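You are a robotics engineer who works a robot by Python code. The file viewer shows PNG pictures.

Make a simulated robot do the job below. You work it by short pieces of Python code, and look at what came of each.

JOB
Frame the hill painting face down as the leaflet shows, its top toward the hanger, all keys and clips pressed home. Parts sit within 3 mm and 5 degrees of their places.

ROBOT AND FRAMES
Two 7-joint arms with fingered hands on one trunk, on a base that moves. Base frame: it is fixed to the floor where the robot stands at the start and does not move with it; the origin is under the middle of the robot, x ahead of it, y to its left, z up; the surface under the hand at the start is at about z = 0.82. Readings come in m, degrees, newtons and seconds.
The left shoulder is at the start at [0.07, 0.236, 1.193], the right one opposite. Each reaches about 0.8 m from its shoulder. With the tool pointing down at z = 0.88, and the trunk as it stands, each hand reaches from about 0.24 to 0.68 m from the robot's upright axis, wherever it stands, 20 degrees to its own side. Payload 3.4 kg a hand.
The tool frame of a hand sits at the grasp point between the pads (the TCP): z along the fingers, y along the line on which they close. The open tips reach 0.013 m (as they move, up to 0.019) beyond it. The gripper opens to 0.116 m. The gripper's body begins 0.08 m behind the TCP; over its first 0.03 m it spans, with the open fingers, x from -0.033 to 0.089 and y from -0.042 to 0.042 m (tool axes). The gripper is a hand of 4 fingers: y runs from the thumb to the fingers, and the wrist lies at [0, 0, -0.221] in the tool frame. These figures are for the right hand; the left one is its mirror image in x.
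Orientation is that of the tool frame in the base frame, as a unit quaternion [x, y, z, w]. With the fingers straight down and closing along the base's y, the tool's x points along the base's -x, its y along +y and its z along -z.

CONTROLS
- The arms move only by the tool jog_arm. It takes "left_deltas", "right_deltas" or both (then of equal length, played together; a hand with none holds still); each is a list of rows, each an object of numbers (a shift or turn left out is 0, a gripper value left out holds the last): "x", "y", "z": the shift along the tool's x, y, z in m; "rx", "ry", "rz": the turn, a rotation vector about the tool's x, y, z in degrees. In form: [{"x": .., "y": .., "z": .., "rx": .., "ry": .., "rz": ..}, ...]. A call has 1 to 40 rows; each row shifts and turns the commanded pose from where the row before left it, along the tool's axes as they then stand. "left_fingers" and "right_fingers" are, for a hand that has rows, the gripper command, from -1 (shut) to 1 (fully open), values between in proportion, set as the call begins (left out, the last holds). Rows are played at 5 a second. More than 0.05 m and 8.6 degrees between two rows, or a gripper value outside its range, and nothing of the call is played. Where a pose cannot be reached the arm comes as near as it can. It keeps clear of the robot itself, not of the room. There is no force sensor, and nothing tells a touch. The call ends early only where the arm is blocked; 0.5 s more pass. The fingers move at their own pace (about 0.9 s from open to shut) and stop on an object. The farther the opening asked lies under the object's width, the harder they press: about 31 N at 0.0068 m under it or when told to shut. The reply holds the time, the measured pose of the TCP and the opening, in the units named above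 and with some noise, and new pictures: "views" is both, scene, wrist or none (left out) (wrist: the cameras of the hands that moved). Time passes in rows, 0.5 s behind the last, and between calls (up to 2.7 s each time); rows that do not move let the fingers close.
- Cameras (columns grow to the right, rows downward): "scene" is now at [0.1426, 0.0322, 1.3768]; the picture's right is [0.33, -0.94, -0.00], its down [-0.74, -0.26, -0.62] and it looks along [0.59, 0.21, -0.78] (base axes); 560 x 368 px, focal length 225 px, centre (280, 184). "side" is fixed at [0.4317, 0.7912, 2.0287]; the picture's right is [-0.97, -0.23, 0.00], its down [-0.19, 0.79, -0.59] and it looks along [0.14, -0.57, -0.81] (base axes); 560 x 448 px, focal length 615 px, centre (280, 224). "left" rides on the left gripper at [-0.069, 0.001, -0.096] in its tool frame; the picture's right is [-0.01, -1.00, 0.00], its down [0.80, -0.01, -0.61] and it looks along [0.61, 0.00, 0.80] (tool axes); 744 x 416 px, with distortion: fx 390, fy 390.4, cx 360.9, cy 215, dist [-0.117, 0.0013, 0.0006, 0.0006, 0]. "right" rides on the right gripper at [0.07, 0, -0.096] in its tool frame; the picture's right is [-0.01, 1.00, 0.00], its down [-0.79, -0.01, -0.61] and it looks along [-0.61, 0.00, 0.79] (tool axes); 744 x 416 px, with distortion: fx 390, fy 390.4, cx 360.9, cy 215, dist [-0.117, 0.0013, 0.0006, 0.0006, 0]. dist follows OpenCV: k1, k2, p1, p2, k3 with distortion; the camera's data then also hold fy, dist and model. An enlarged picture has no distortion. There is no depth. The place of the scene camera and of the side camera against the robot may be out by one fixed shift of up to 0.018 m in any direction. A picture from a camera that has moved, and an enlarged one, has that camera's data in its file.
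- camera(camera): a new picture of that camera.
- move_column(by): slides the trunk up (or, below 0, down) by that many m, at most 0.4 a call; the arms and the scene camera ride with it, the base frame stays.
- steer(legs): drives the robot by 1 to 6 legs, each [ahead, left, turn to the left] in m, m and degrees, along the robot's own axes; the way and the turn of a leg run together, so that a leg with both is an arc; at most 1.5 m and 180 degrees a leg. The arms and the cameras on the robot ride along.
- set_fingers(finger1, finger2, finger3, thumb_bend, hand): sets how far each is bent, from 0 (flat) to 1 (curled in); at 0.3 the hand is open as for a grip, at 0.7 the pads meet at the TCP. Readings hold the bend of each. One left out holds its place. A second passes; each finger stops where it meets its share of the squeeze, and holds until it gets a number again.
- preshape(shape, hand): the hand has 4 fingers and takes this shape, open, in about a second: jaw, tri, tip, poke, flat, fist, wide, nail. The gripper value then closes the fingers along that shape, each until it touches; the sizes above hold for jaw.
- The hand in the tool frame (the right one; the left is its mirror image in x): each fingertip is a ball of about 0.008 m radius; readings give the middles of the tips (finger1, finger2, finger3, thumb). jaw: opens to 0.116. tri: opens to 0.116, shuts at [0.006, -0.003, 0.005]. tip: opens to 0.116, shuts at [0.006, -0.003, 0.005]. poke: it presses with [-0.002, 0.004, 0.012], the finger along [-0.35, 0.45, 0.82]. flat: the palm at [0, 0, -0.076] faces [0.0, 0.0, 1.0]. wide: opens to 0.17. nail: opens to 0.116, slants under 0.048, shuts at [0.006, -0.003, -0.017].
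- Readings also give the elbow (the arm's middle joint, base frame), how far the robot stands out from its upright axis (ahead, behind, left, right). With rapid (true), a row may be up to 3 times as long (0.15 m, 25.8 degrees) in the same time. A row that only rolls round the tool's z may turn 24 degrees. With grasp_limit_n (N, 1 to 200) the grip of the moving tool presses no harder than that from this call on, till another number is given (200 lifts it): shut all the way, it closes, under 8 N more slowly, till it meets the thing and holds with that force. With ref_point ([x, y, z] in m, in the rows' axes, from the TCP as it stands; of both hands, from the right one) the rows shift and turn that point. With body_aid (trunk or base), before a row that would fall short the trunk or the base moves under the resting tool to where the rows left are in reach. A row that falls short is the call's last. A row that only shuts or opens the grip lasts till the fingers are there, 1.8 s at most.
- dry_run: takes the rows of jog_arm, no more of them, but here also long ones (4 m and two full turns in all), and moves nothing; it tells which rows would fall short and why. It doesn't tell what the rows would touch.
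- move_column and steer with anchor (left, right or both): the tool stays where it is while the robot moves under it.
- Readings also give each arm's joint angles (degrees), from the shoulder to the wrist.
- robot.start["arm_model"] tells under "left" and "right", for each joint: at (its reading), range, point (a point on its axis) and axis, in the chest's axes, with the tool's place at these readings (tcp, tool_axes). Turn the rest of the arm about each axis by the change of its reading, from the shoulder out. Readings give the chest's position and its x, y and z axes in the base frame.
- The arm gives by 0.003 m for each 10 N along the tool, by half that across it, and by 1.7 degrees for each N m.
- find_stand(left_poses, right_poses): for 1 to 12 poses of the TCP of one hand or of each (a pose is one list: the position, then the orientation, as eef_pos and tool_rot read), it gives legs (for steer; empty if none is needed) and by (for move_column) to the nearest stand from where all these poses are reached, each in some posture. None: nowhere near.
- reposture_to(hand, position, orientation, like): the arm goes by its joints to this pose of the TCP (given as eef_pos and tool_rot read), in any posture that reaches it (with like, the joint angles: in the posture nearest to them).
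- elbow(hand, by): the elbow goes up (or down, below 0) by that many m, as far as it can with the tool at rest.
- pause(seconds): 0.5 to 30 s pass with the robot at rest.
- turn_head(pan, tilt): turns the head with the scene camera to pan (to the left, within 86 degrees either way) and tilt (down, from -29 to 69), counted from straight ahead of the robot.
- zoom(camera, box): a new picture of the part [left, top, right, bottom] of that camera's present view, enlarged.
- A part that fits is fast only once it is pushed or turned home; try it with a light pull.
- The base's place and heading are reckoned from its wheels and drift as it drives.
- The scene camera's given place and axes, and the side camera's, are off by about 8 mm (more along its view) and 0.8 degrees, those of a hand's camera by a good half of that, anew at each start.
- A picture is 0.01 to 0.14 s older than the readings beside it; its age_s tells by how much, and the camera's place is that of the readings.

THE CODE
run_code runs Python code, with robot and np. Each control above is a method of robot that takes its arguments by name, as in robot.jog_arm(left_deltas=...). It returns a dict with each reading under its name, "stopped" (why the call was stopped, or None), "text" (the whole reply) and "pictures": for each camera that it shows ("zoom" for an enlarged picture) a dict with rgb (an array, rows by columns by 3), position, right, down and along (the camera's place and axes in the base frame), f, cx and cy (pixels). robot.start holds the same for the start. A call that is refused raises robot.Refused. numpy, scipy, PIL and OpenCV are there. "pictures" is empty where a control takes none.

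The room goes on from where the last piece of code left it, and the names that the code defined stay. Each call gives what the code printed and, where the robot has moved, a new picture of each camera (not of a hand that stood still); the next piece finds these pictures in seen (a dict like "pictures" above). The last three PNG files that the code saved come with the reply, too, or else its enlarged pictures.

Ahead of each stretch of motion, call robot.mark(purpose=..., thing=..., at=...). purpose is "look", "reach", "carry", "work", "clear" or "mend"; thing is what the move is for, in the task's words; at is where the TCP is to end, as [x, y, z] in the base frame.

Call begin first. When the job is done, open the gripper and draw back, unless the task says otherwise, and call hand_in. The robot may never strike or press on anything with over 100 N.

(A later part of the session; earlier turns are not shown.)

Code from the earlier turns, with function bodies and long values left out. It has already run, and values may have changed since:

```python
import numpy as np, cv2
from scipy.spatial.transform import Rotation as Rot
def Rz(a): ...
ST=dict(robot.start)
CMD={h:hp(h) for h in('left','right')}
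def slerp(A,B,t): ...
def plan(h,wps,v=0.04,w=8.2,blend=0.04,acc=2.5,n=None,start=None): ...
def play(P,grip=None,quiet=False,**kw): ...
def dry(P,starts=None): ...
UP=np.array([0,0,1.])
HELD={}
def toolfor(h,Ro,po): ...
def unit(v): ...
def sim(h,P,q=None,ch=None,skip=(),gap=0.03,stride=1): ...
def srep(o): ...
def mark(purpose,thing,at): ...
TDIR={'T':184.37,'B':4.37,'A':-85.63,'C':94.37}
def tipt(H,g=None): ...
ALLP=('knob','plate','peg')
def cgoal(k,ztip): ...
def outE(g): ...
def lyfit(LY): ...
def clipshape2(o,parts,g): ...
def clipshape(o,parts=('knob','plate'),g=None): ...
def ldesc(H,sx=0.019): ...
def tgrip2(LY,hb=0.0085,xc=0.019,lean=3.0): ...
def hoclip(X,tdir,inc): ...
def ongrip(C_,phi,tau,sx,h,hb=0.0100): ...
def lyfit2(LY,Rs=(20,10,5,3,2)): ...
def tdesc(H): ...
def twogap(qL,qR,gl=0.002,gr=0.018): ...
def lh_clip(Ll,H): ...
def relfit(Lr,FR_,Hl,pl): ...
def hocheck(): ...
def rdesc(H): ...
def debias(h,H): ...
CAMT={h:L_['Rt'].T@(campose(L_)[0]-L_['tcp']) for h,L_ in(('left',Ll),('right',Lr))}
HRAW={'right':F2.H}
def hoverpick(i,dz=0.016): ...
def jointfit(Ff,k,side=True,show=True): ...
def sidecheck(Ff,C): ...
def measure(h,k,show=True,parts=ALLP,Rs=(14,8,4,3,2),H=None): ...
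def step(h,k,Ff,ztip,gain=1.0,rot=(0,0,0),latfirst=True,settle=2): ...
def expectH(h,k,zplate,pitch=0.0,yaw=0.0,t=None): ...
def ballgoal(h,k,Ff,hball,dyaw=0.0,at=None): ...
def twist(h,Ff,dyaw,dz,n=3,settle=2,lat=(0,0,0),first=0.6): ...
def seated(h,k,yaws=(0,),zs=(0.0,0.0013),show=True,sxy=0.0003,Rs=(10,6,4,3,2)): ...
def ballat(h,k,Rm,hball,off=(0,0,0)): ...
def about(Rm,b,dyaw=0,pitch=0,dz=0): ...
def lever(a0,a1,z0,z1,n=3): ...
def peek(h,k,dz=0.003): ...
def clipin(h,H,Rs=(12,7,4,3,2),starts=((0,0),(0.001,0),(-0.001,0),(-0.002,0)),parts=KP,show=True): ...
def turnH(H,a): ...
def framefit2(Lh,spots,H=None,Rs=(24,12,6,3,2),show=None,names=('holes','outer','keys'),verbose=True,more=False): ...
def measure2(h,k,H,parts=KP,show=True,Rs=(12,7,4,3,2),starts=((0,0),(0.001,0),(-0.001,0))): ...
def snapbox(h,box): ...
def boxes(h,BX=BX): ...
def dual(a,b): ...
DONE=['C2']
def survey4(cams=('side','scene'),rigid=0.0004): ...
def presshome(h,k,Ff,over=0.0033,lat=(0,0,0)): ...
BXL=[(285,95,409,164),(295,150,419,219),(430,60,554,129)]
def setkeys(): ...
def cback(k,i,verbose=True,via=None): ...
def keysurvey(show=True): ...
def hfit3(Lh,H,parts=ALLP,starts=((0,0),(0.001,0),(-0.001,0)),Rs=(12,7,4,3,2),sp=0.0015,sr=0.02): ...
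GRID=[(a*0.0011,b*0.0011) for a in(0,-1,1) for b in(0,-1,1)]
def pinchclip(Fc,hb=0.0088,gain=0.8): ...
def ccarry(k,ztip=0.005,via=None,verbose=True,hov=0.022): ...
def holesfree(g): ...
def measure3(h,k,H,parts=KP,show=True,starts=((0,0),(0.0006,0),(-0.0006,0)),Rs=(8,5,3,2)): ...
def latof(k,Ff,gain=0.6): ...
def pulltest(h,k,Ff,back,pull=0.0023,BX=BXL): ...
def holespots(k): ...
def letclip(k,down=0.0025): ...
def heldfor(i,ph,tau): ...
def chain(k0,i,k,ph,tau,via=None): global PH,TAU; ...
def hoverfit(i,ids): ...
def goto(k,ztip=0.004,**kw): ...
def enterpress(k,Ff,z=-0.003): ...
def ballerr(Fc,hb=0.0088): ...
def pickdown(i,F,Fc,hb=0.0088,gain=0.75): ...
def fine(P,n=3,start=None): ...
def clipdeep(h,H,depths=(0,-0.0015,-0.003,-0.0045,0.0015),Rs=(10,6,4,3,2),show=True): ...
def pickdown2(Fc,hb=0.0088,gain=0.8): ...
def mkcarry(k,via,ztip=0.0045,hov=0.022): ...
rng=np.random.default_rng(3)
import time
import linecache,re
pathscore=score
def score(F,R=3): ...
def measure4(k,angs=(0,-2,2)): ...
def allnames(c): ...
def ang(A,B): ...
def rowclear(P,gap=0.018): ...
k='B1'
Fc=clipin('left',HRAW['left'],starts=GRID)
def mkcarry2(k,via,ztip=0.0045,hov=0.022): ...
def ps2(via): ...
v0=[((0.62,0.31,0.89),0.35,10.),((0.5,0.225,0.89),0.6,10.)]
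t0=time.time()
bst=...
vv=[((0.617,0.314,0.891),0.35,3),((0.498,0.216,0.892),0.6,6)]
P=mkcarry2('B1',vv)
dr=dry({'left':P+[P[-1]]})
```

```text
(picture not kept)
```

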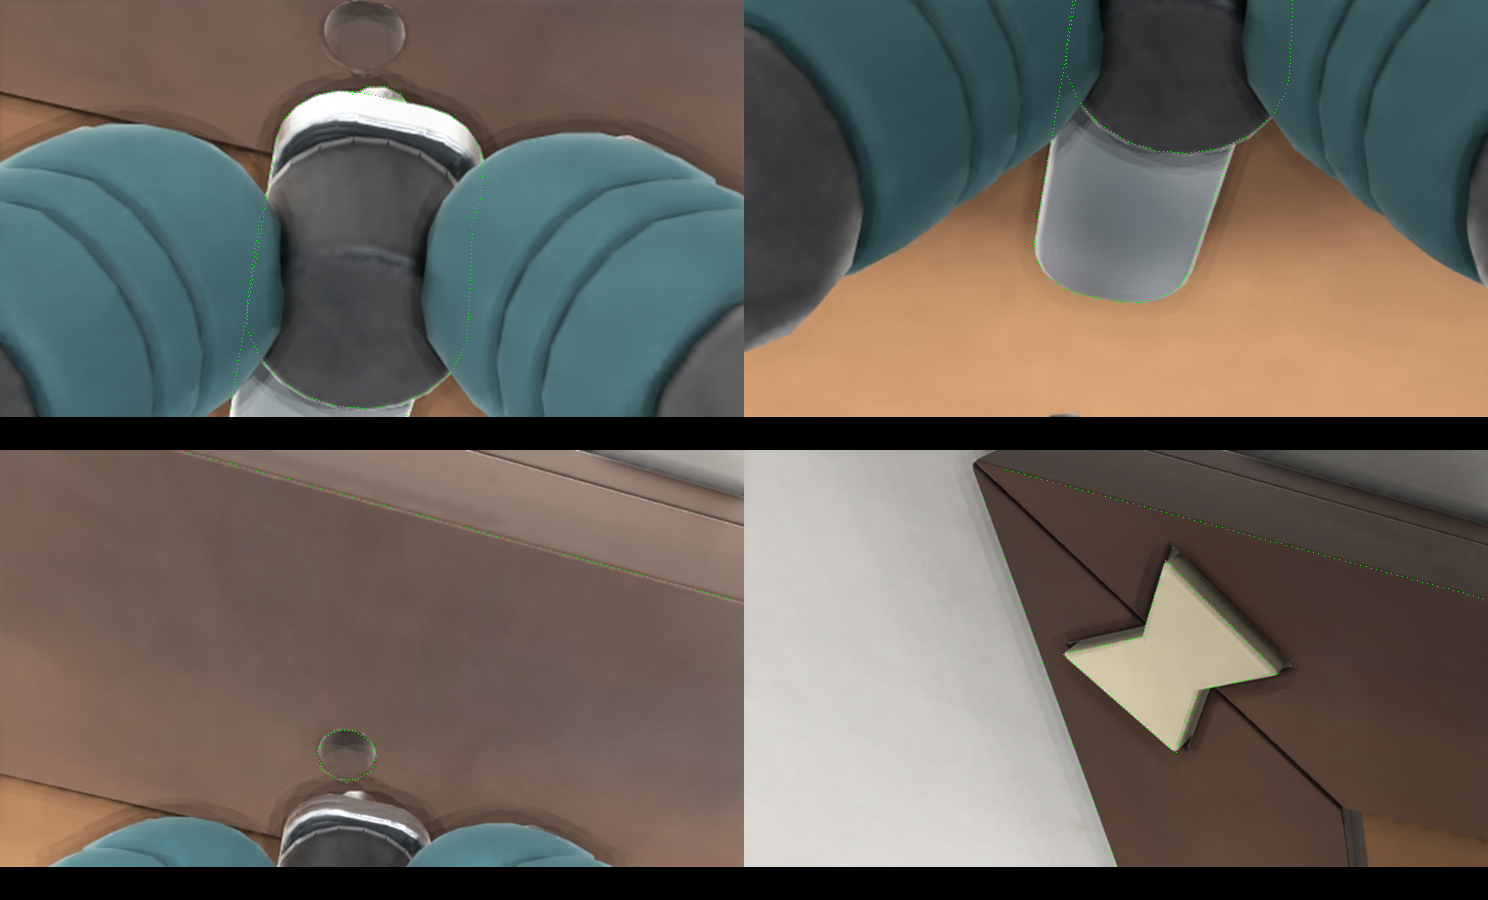

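```python
Hs=HRAW['left']; u_=unit(Hs[1]-CAMT['left']); res=[]
for d_ in (0,-0.001,0.001,-0.002):
    F_=measure3('left',k,(Hs[0],Hs[1]+u_*d_),parts=ALLP,show=False); res.append(F_)
res.sort(key=lambda f:-f.Fh.sc); Ff=res[0]; HRAW['left']=Ff.Fh.H
```

```text
left true-cmd [-0.14  1.42  0.94] [-0.24  0.31  0.03] true-read [-3.8  -0.56  0.28] [-0.08 -0.02  0.1 ]  sc [243, 243, 243, 242, 242, 242, 242, 242, 241, 229]
  tip (in,side,up) [1.19 1.43 4.78] plate [ 1.13  1.36 13.84] rpy [ 0.47 -0.39  1.75] | ball in clip [-2.59  0.03 10.38] fit [117, 117, 112]
left true-cmd [-0.13  1.41  0.93] [-0.23  0.31  0.03] true-read [-3.79 -0.57  0.27] [-0.08 -0.02  0.11]  sc [243, 243, 243, 243, 242, 242, 242, 242, 242, 230]
  tip (in,side,up) [1.19 1.42 4.78] plate [ 1.13  1.34 13.85] rpy [ 0.46 -0.39  1.75] | ball in clip [-2.58  0.03 10.37] fit [116, 116, 112]
left true-cmd [-0.13  1.41  0.92] [-0.23  0.32  0.03] true-read [-3.79 -0.57  0.27] [-0.08 -0.02  0.11]  sc [244, 244, 243, 243, 243, 243, 243, 242, 242, 231]
  tip (in,side,up) [1.21 1.41 4.75] plate [ 1.15  1.34 13.82] rpy [ 0.48 -0.36  1.45] | ball in clip [-2.6   0.02 10.4 ] fit [118, 116, 116]
left true-cmd [-0.14  1.43  0.94] [-0.24  0.32  0.02] true-read [-3.8  -0.55  0.28] [-0.08 -0.01  0.1 ]  sc [241, 241, 240, 240, 240, 240, 240, 240, 240, 231]
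  tip (in,side,up) [1.19 1.43 4.77] plate [ 1.14  1.37 13.84] rpy [ 0.43 -0.35  1.88] | ball in clip [-2.61  0.02 10.4 ] fit [118, 111, 106]
at 686 s; pictures: t.png
```

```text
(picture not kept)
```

```python
def quickstep(k,Ff,ztip,gain=0.85,yaw=1.0,bias=(0.0003,0)):
    p,Rm=CMD['left']; Rg=Rz(np.radians(TDIR[k[0]])); tipT=tipt(Ff.H); R2=Rot.from_rotvec(-Rg@np.radians(Ff.rpy*np.array([0,0,yaw]))).as_matrix()@Rm
    lat=-Rg@((Ff.tip*[1,1,0])/1000*gain+np.r_[bias,0]); dz=ztip-Ff.tip[2]/1000
    f=lambda a,b:(p+Rm@tipT+lat*a+UP*dz*b-R2@tipT,R2)
    play({'left':[f(1,0.45),f(1,1)]},quiet=True); print('step',(lat*1000).round(2),round(dz*1000,2),ST['left_fingertips'],ST['time_s'])
quickstep(k,Ff,0.0012)
Ff=measure3('left',k,HRAW['left'],parts=ALLP)
```

```text
step [-1.22 -1.31  0.  ] -3.55 [[-0.0189, 0.0127, 0.0045], [0.019, 0.0076, 0.0036], [0.0188, -0.0068, 0.0032], [-0.0192, -0.0116, 0.0053]] 686.8
left true-cmd [-0.04  1.69  0.21] [ 0.35 -0.14 -0.04] true-read [-3.56 -0.17  0.6 ] [ 0.07 -0.09 -0.04]  sc [213, 213, 213, 213, 213, 213, 213, 213, 213, 212]
  tip (in,side,up) [0.21 0.78 0.35] plate [0.07 0.62 9.42] rpy [ 1.   -0.88  0.25] | ball in clip [-2.58  0.02 10.37] fit [117, 117, 113]
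at 687 s; pictures: scene, left, side, t.png, m.png
```

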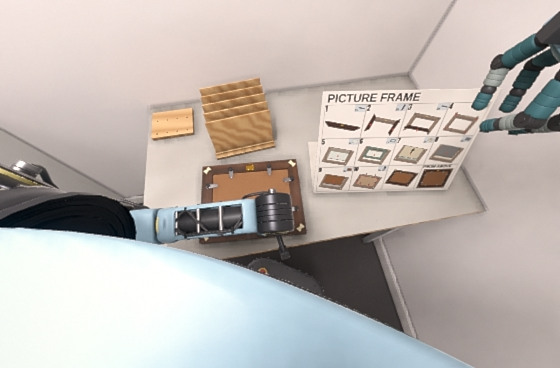

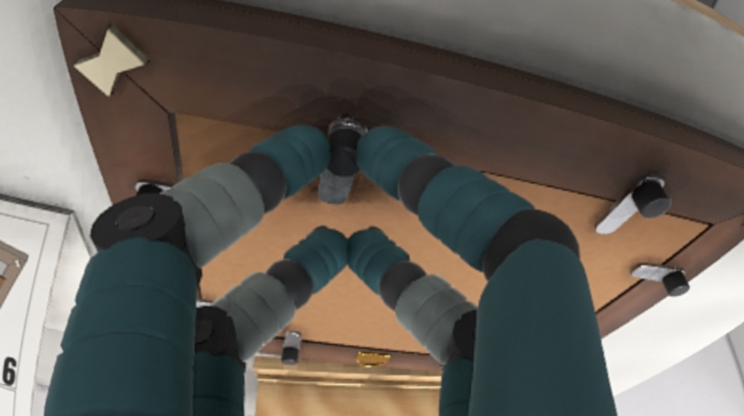

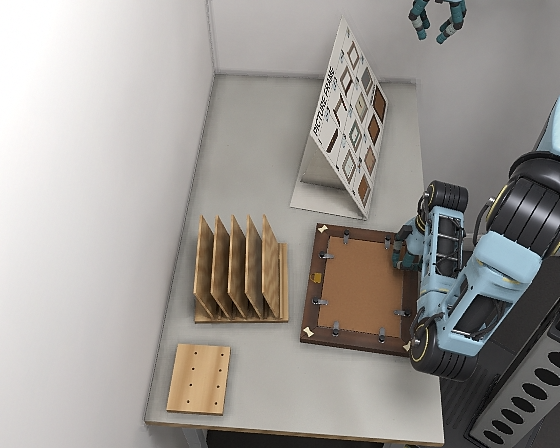

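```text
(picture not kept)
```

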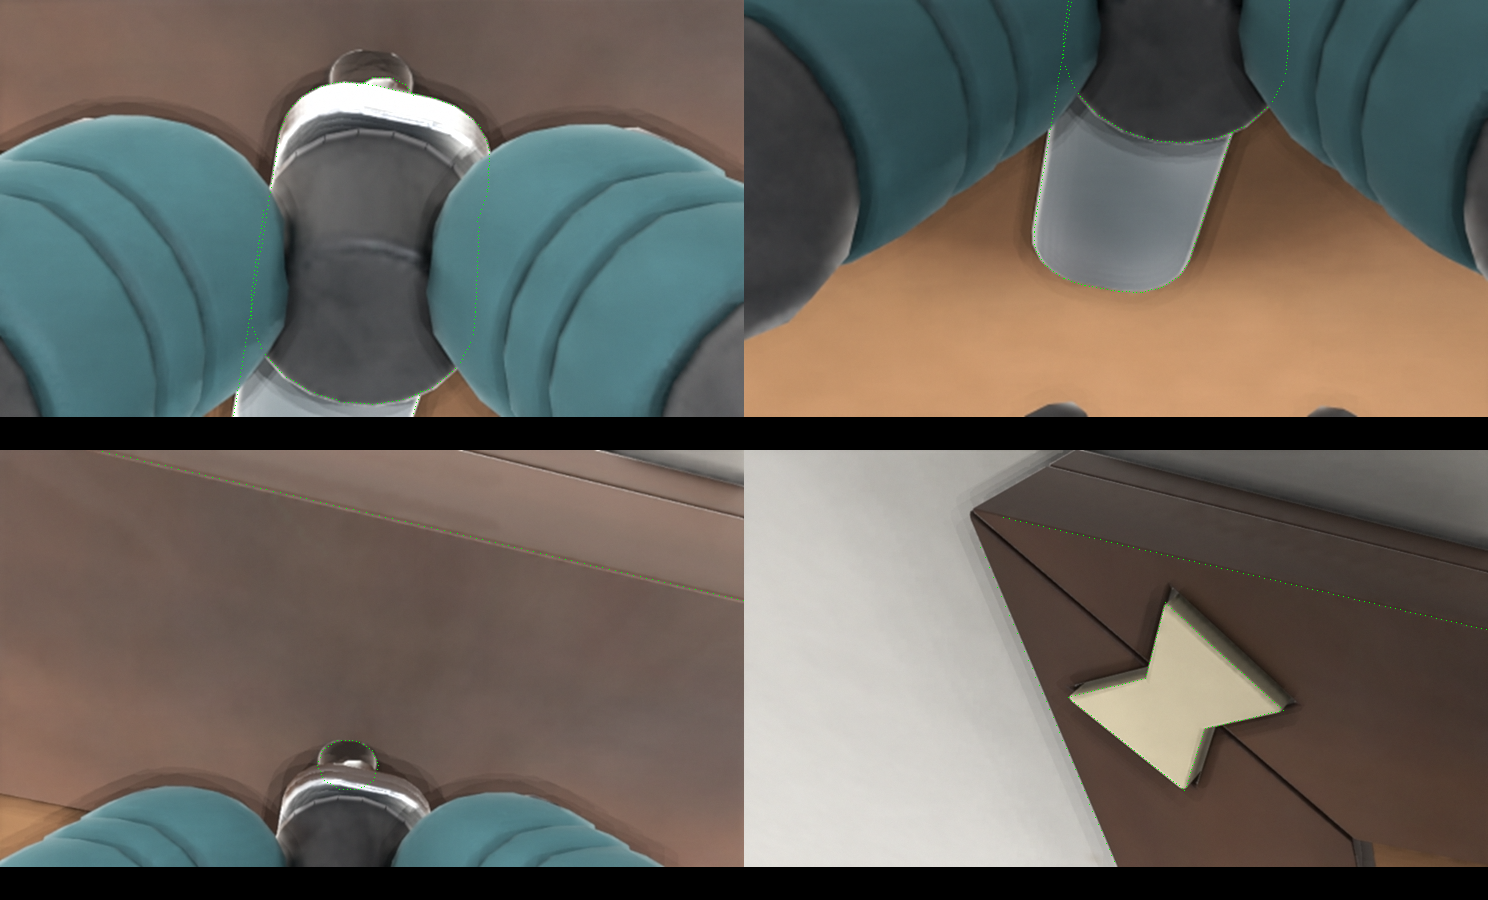

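```python
p,Rm=CMD['left']; Rg=Rz(np.radians(TDIR['B'])); lat=-Rg@(Ff.tip*[1,1,0])/1000*0.85
play({'left':[(p+lat,Rm),(p+lat-UP*0.0016,Rm),(p+lat-UP*0.0033,Rm)]},quiet=True); print(ST['left_fingertips'],ST['time_s'])
Ff=measure4(k)
```

```text
[[-0.0189, 0.0127, 0.0045], [0.019, 0.0076, 0.0036], [0.0188, -0.0068, 0.0032], [-0.0192, -0.0116, 0.0053]] 688.0
left true-cmd [1.09 0.73 0.64] [ 0.47 -0.12  0.04] true-read [-3.82  0.02  0.03] [ 0.19 -0.07  0.04]  sc [194, 194, 194, 194, 194, 194, 194, 194, 194, 190]
  tip (in,side,up) [ 0.49 -0.76 -2.55] plate [ 0.61 -0.98  6.51] rpy [1.44 0.8  0.43] | ball in clip [-2.56 -0.01 10.32] fit [112, 111, 110]
at 688 s; pictures: scene, side, t.png, m.png
```

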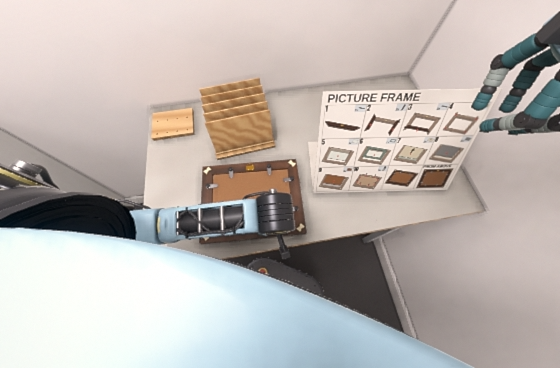

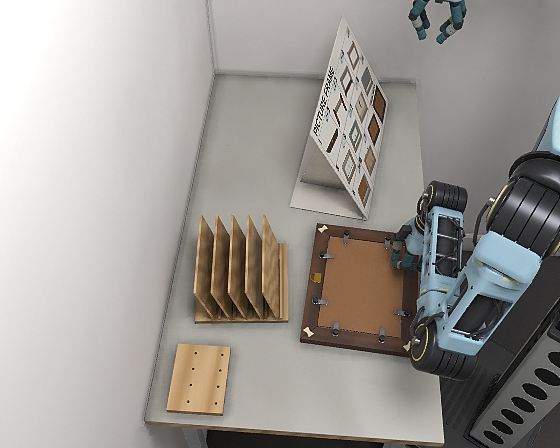

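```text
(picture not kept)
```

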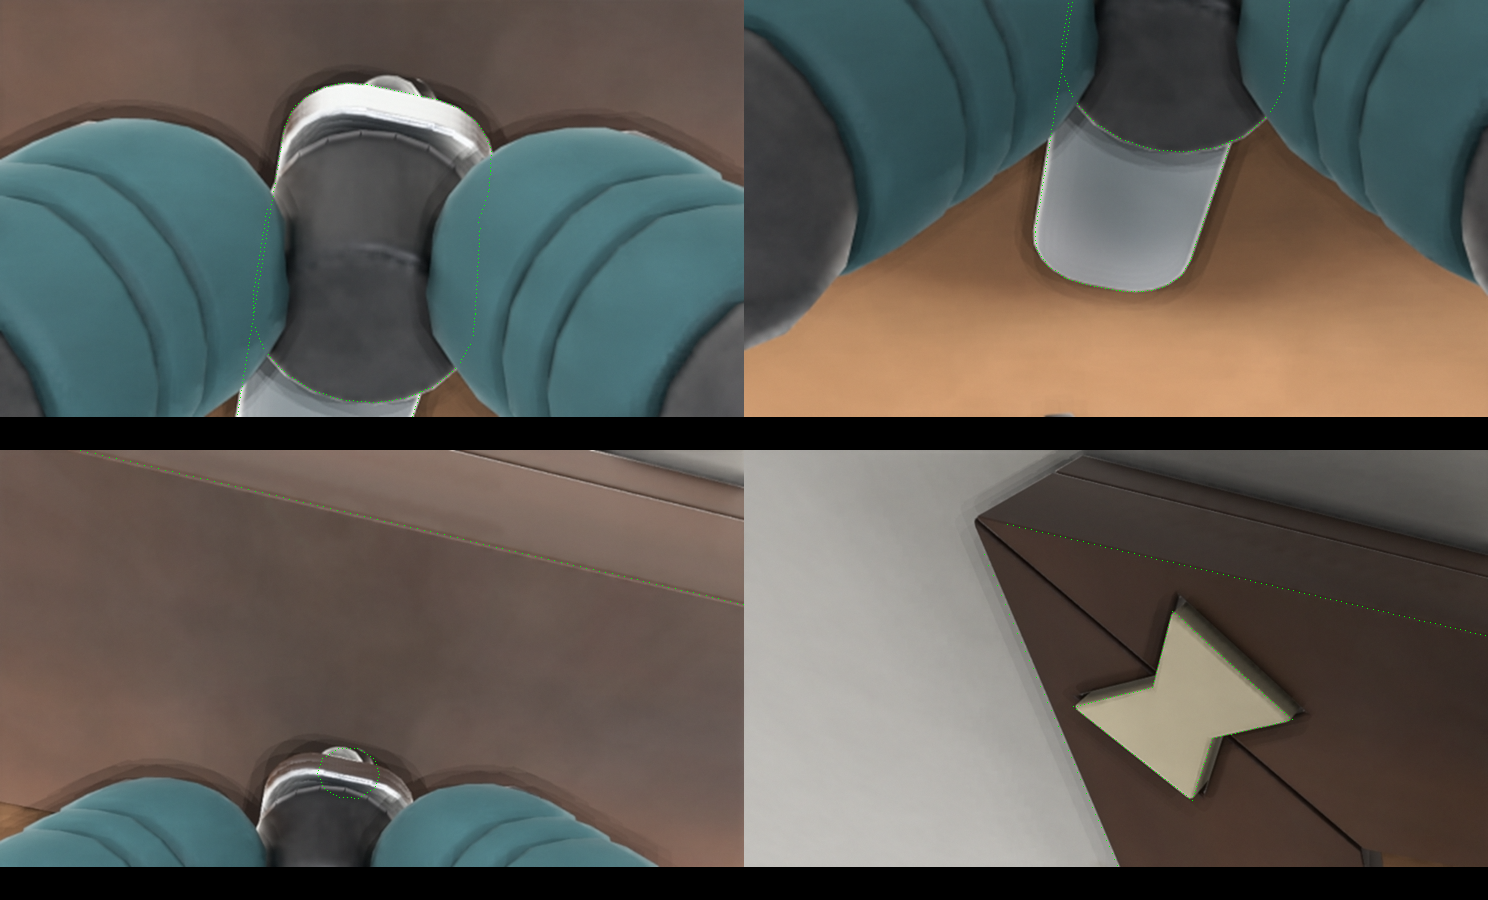

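```python
presshome('left',k,Ff,over=0.0036,lat=latof(k,Ff,0.6)); Ff=measure3('left',k,HRAW['left'],starts=GRID)
```

```text
pressed [[-0.0191, 0.011, 0.0055], [0.0187, 0.006, 0.0034], [0.0185, -0.0063, 0.0039], [-0.0176, -0.0114, 0.0032]] 689.5 give [-0.3 -0.2  2.7]
left true-cmd [0.73 0.18 2.77] [ 0.28 -0.01  0.03] true-read [-3.86 -0.35 -0.56] [ 0.24 -0.04  0.17]  sc [195, 195, 195, 195, 195, 195, 195, 195, 95, 38]
  tip (in,side,up) [ 0.27 -0.3  -9.33] plate [ 0.26 -0.36 -0.26] rpy [ 0.41 -0.09  0.19] | ball in clip [-2.81 -0.85  9.2 ] fit [93, 91, 87, 51, 38, 24, 18, 16, 9]
at 689 s; pictures: scene, left, side, t.png, m.png
```

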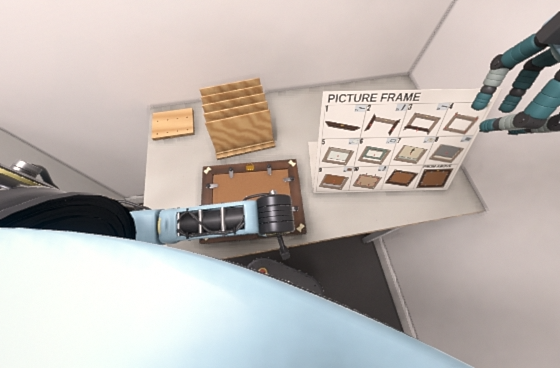

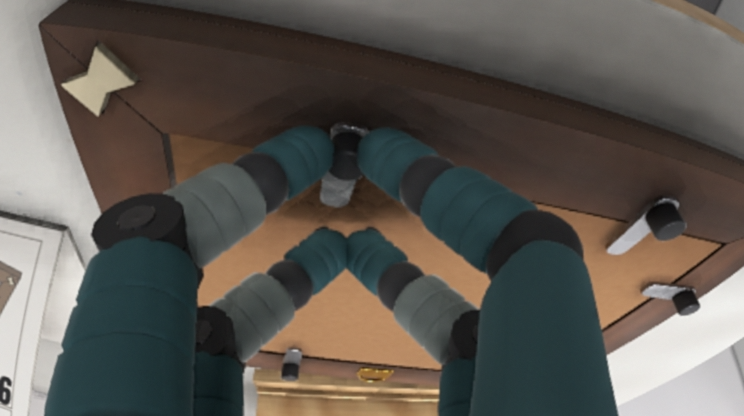

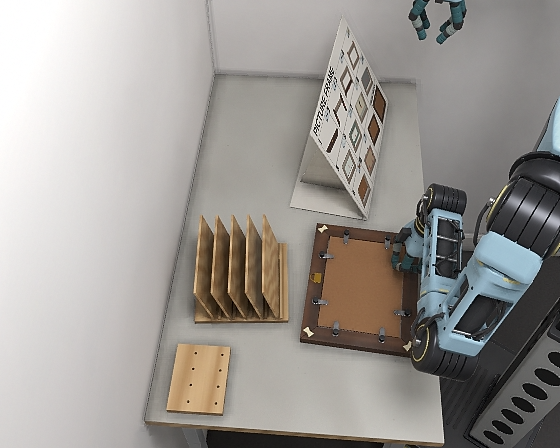

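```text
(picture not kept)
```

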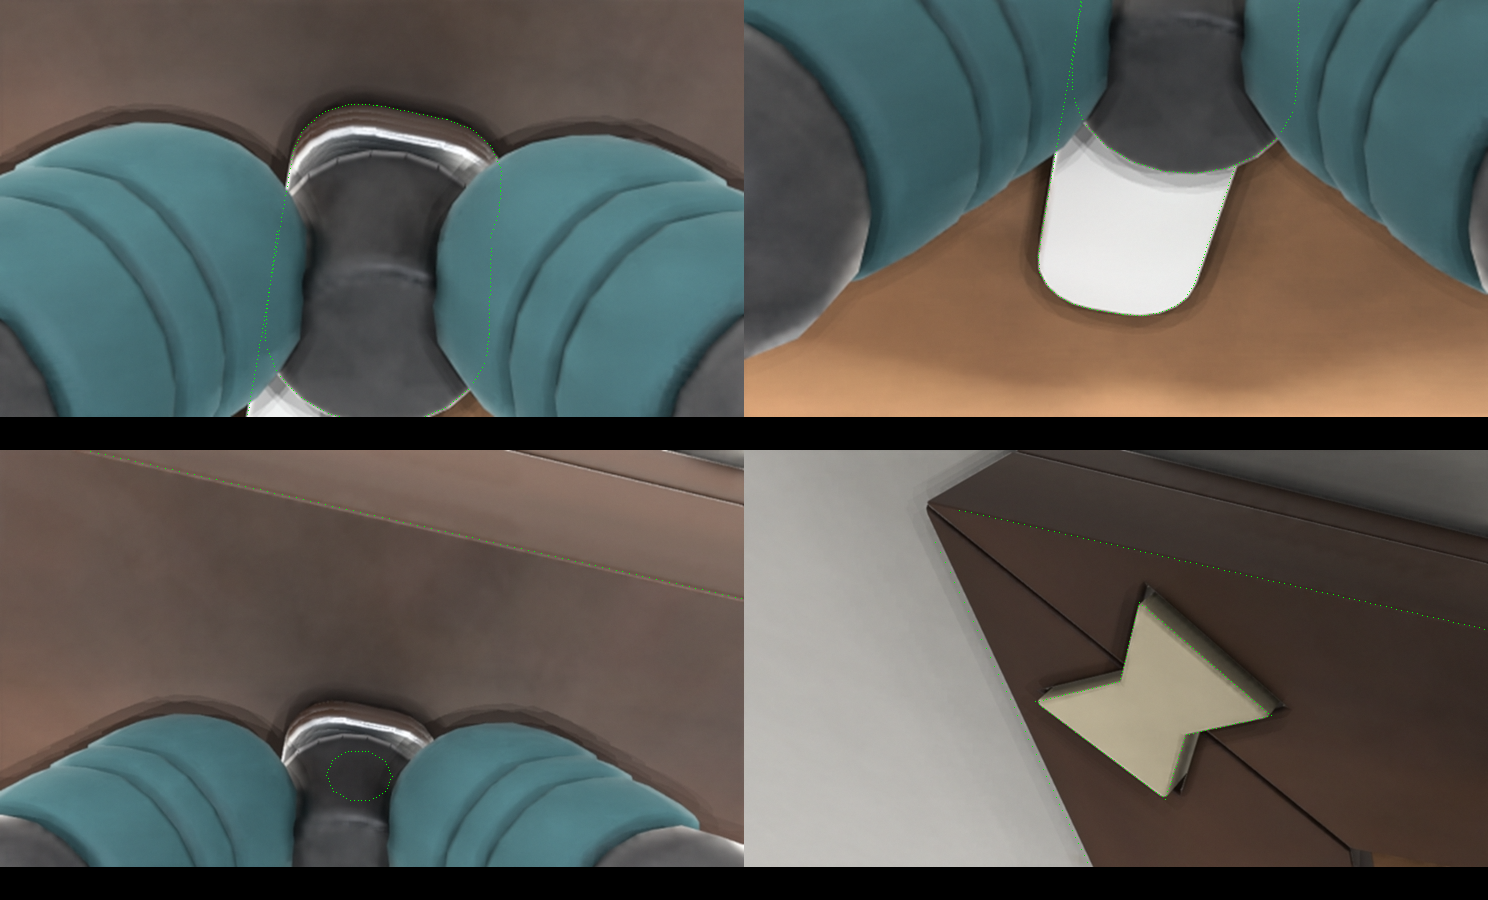

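```python
Ff=pulltest('left',k,Ff,0.003,pull=0.0024,BX=BXL[:2]+[(400,20,524,89)])
```

```text
pulled [[-0.0194, 0.0121, 0.0045], [0.0194, 0.0072, 0.0035], [0.0185, -0.0063, 0.0039], [-0.0192, -0.0106, 0.0039]] 690.5
left true-cmd [ 0.38  1.16 -1.06] [ 0.35 -0.19 -0.17] true-read [-4.13 -0.78 -0.79] [ 0.05 -0.03 -0.05]  sc [182, 182, 182, 180, 180, 180, 180, 180, 179, 62]
  tip (in,side,up) [ 0.06 -0.05 -8.84] plate [-0.06 -0.02  0.23] rpy [-0.19 -0.77  0.09] | ball in clip [-2.61 -0.22 10.25] fit [113, 76, 74, 73, 63, 55, 54, 32, 28]
plate rose by 0.49 hand rose by 1.57 of 5.4
at 690 s; pictures: scene, side, t.png, m.png
```

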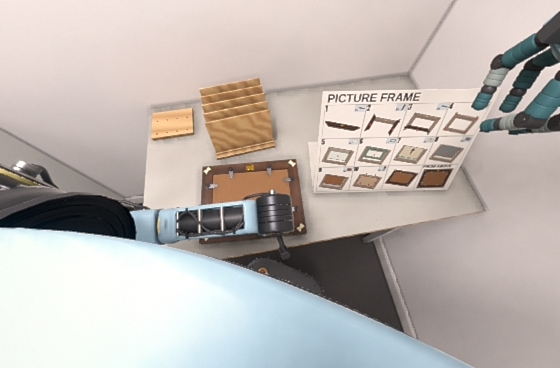

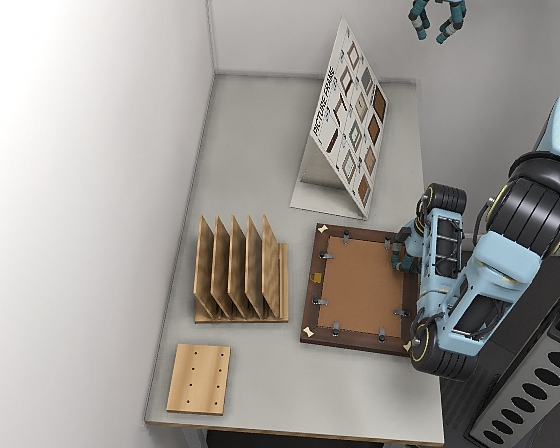

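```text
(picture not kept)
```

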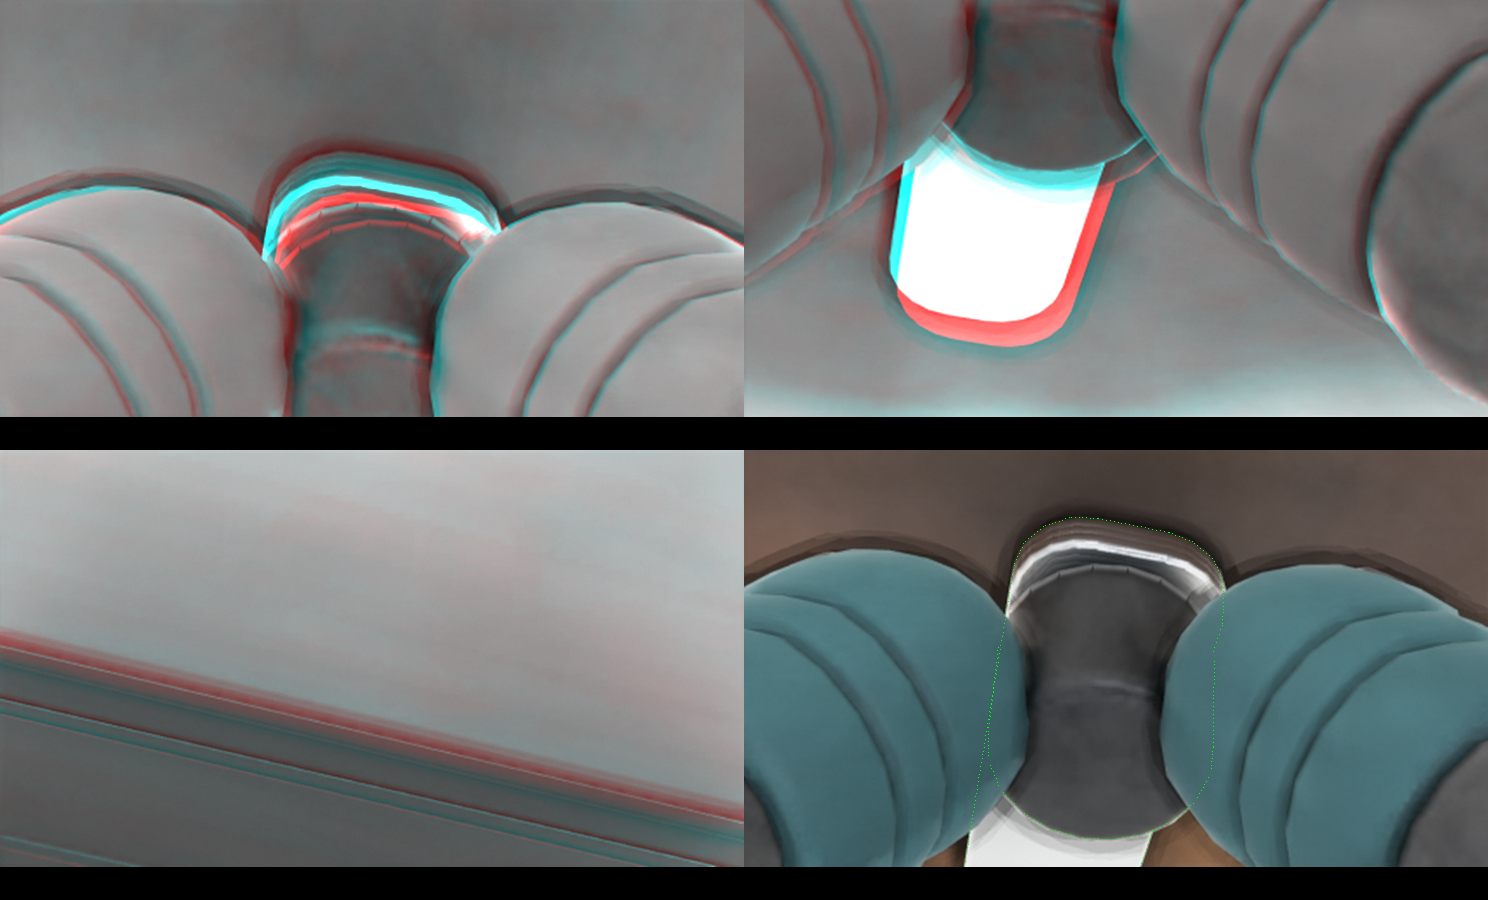

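```python
Ff=pulltest('left',k,Ff,0.001,pull=0.0012,BX=BXL[:2]+[(400,20,524,89)])
```

```text
pulled [[-0.0194, 0.0121, 0.0045], [0.0194, 0.0061, 0.0045], [0.0185, -0.0063, 0.0039], [-0.0191, -0.0102, 0.004]] 691.3
left true-cmd [-0.07  1.94 -2.54] [ 0.31 -0.48 -0.34] true-read [-5.36  1.31 -0.76] [ 0.01 -0.32 -0.23]  sc [164, 123, 122, 122, 122, 121, 75, 74, 56, 54]
  tip (in,side,up) [-0.6   0.51 -8.45] plate [-0.55  0.56  0.62] rpy [-0.32  0.28 -0.03] | ball in clip [-2.65  0.01 10.46] fit [98, 96, 80, 69, 63, 53, 50, 42, 41]
plate rose by 0.39 hand rose by 0.72 of 2.2
at 691 s; pictures: scene, side, t.png, m.png
```

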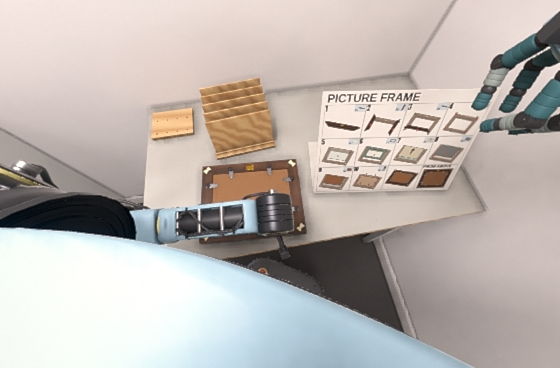

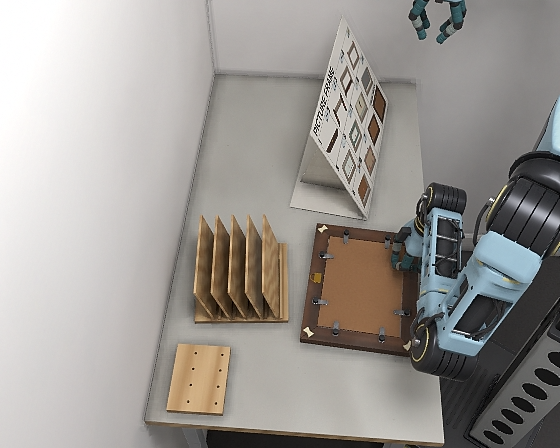

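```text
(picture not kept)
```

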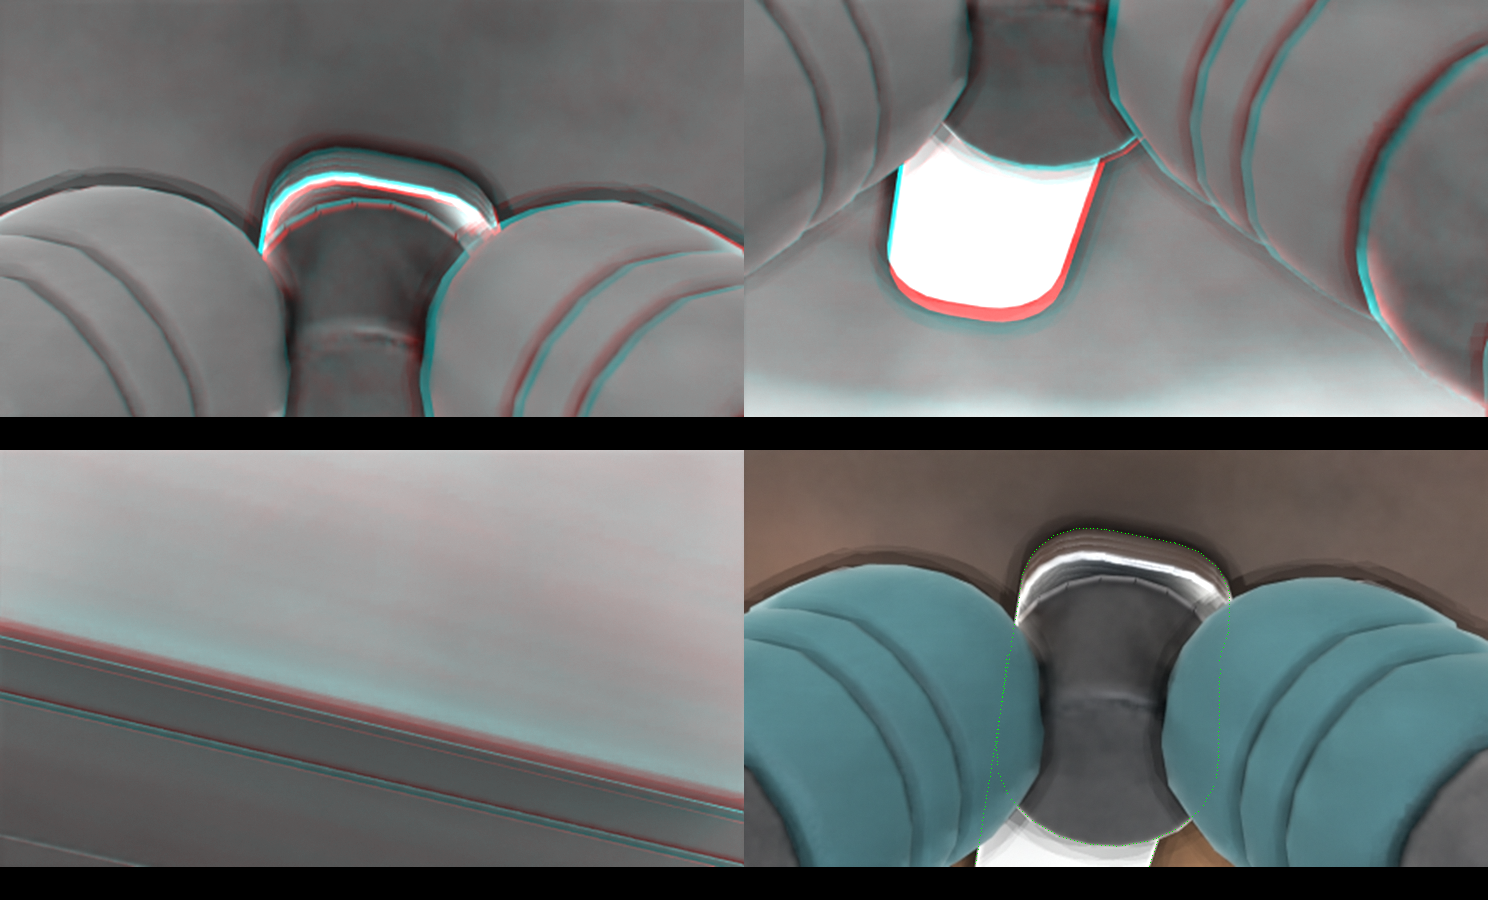

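```python
Fs=letclip(k,down=0.0042); print(DONE)
```

```text
[[-0.0185, 0.0166, 0.0048], [0.0187, 0.0172, 0.0052], [0.0187, -0.0166, 0.0052], [-0.019, -0.0169, 0.0035]] 693.5
left true-cmd [-0.6   1.5  -0.84] [ 0.34 -0.03 -0.26] true-read [-4.1   0.45 -1.97] [ 0.15  0.15 -0.13]  sc [228, 228, 228, 145]
   plate [ 0.05 -0.36  0.03] rpy [-0.56 -0.07  0.24] 165
   plate [ 0.03 -0.36  0.06] rpy [-0.56 -0.06  0.24] 165
   plate [ 0.4  -0.34  1.33] rpy [-1.02  0.58  0.01] 132
   ball over hole [-3.79  0.24 22.71]
['C2', 'A2', 'A1', 'B2', 'T2', 'T1', 'C1', 'B1']
at 693 s; pictures: scene, left, side, t.png, m.png
```

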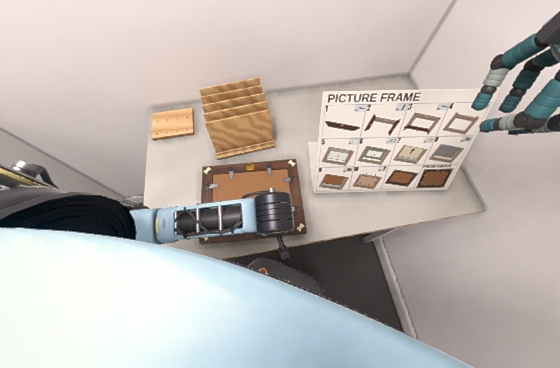

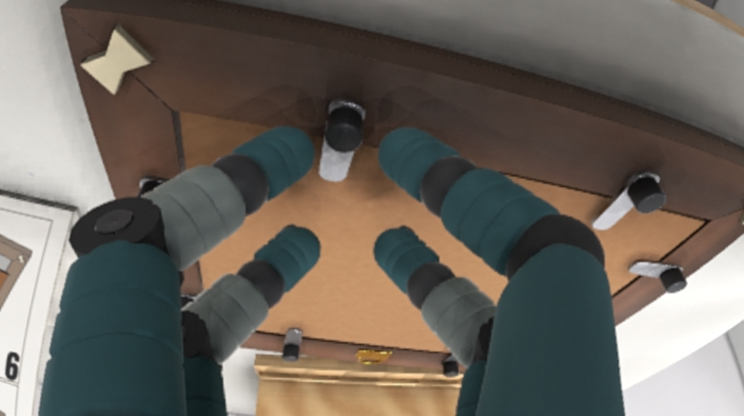

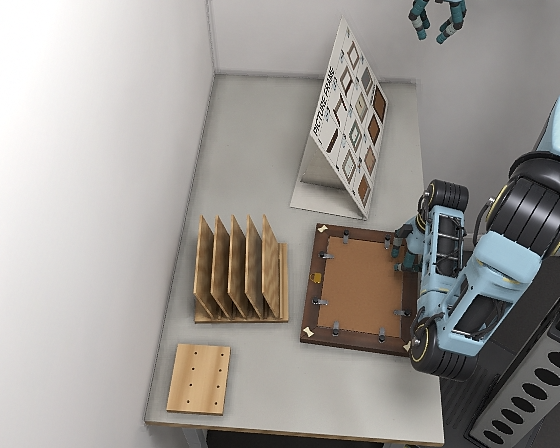

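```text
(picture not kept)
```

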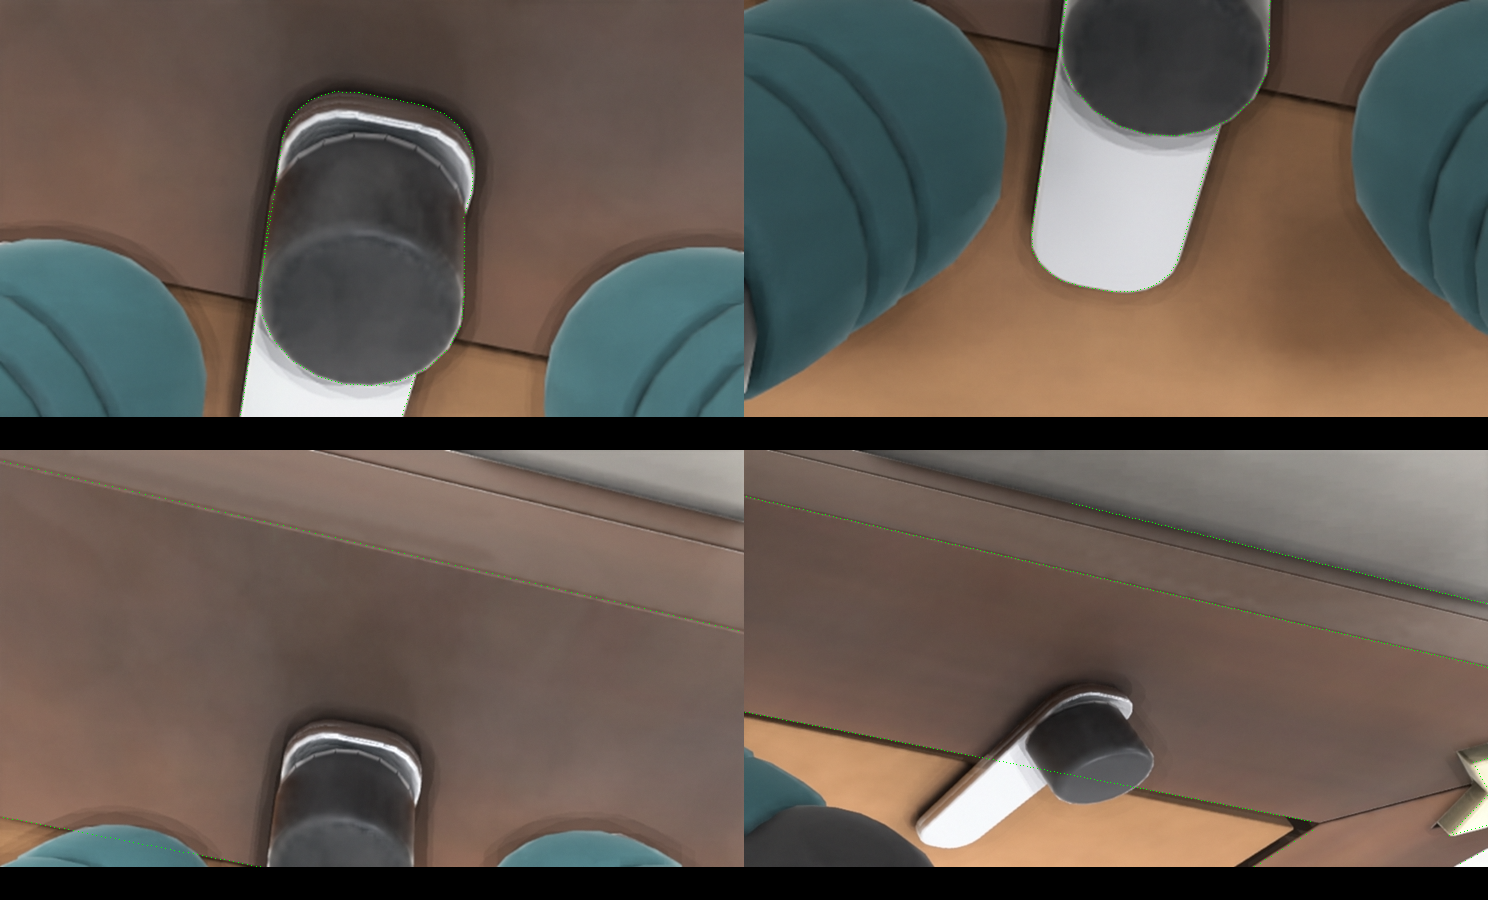

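```python
names=sorted([fn for fn in linecache.cache if re.fullmatch(r'code\d+',fn)],key=lambda s:int(s[4:]))
print(len(names),names[:3],names[-3:])
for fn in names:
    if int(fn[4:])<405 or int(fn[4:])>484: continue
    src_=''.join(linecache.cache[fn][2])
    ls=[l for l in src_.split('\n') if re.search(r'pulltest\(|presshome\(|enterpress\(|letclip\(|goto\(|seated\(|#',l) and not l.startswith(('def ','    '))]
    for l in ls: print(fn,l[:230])
```

```text
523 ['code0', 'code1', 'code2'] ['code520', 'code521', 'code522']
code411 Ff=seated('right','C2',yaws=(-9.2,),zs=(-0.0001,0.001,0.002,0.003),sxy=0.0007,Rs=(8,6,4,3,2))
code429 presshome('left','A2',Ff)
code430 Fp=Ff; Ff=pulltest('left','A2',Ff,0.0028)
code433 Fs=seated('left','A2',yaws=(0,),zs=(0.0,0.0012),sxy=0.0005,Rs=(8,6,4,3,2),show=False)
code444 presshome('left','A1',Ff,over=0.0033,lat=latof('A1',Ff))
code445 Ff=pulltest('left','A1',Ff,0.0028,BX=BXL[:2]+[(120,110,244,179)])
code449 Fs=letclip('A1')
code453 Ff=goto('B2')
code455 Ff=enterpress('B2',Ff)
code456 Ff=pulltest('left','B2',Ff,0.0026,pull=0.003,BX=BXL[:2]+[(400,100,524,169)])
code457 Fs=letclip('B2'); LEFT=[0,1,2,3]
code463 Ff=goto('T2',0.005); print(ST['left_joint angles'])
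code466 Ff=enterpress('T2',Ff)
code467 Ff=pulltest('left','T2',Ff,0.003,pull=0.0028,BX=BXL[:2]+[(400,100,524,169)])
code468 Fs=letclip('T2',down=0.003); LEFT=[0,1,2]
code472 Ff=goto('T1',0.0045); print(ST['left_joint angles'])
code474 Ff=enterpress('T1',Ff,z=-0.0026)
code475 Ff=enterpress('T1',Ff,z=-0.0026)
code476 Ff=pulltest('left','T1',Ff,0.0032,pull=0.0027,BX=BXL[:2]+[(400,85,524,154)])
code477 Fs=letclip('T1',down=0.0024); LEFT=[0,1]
at 693 s; pictures: none, as the robot has not moved
```

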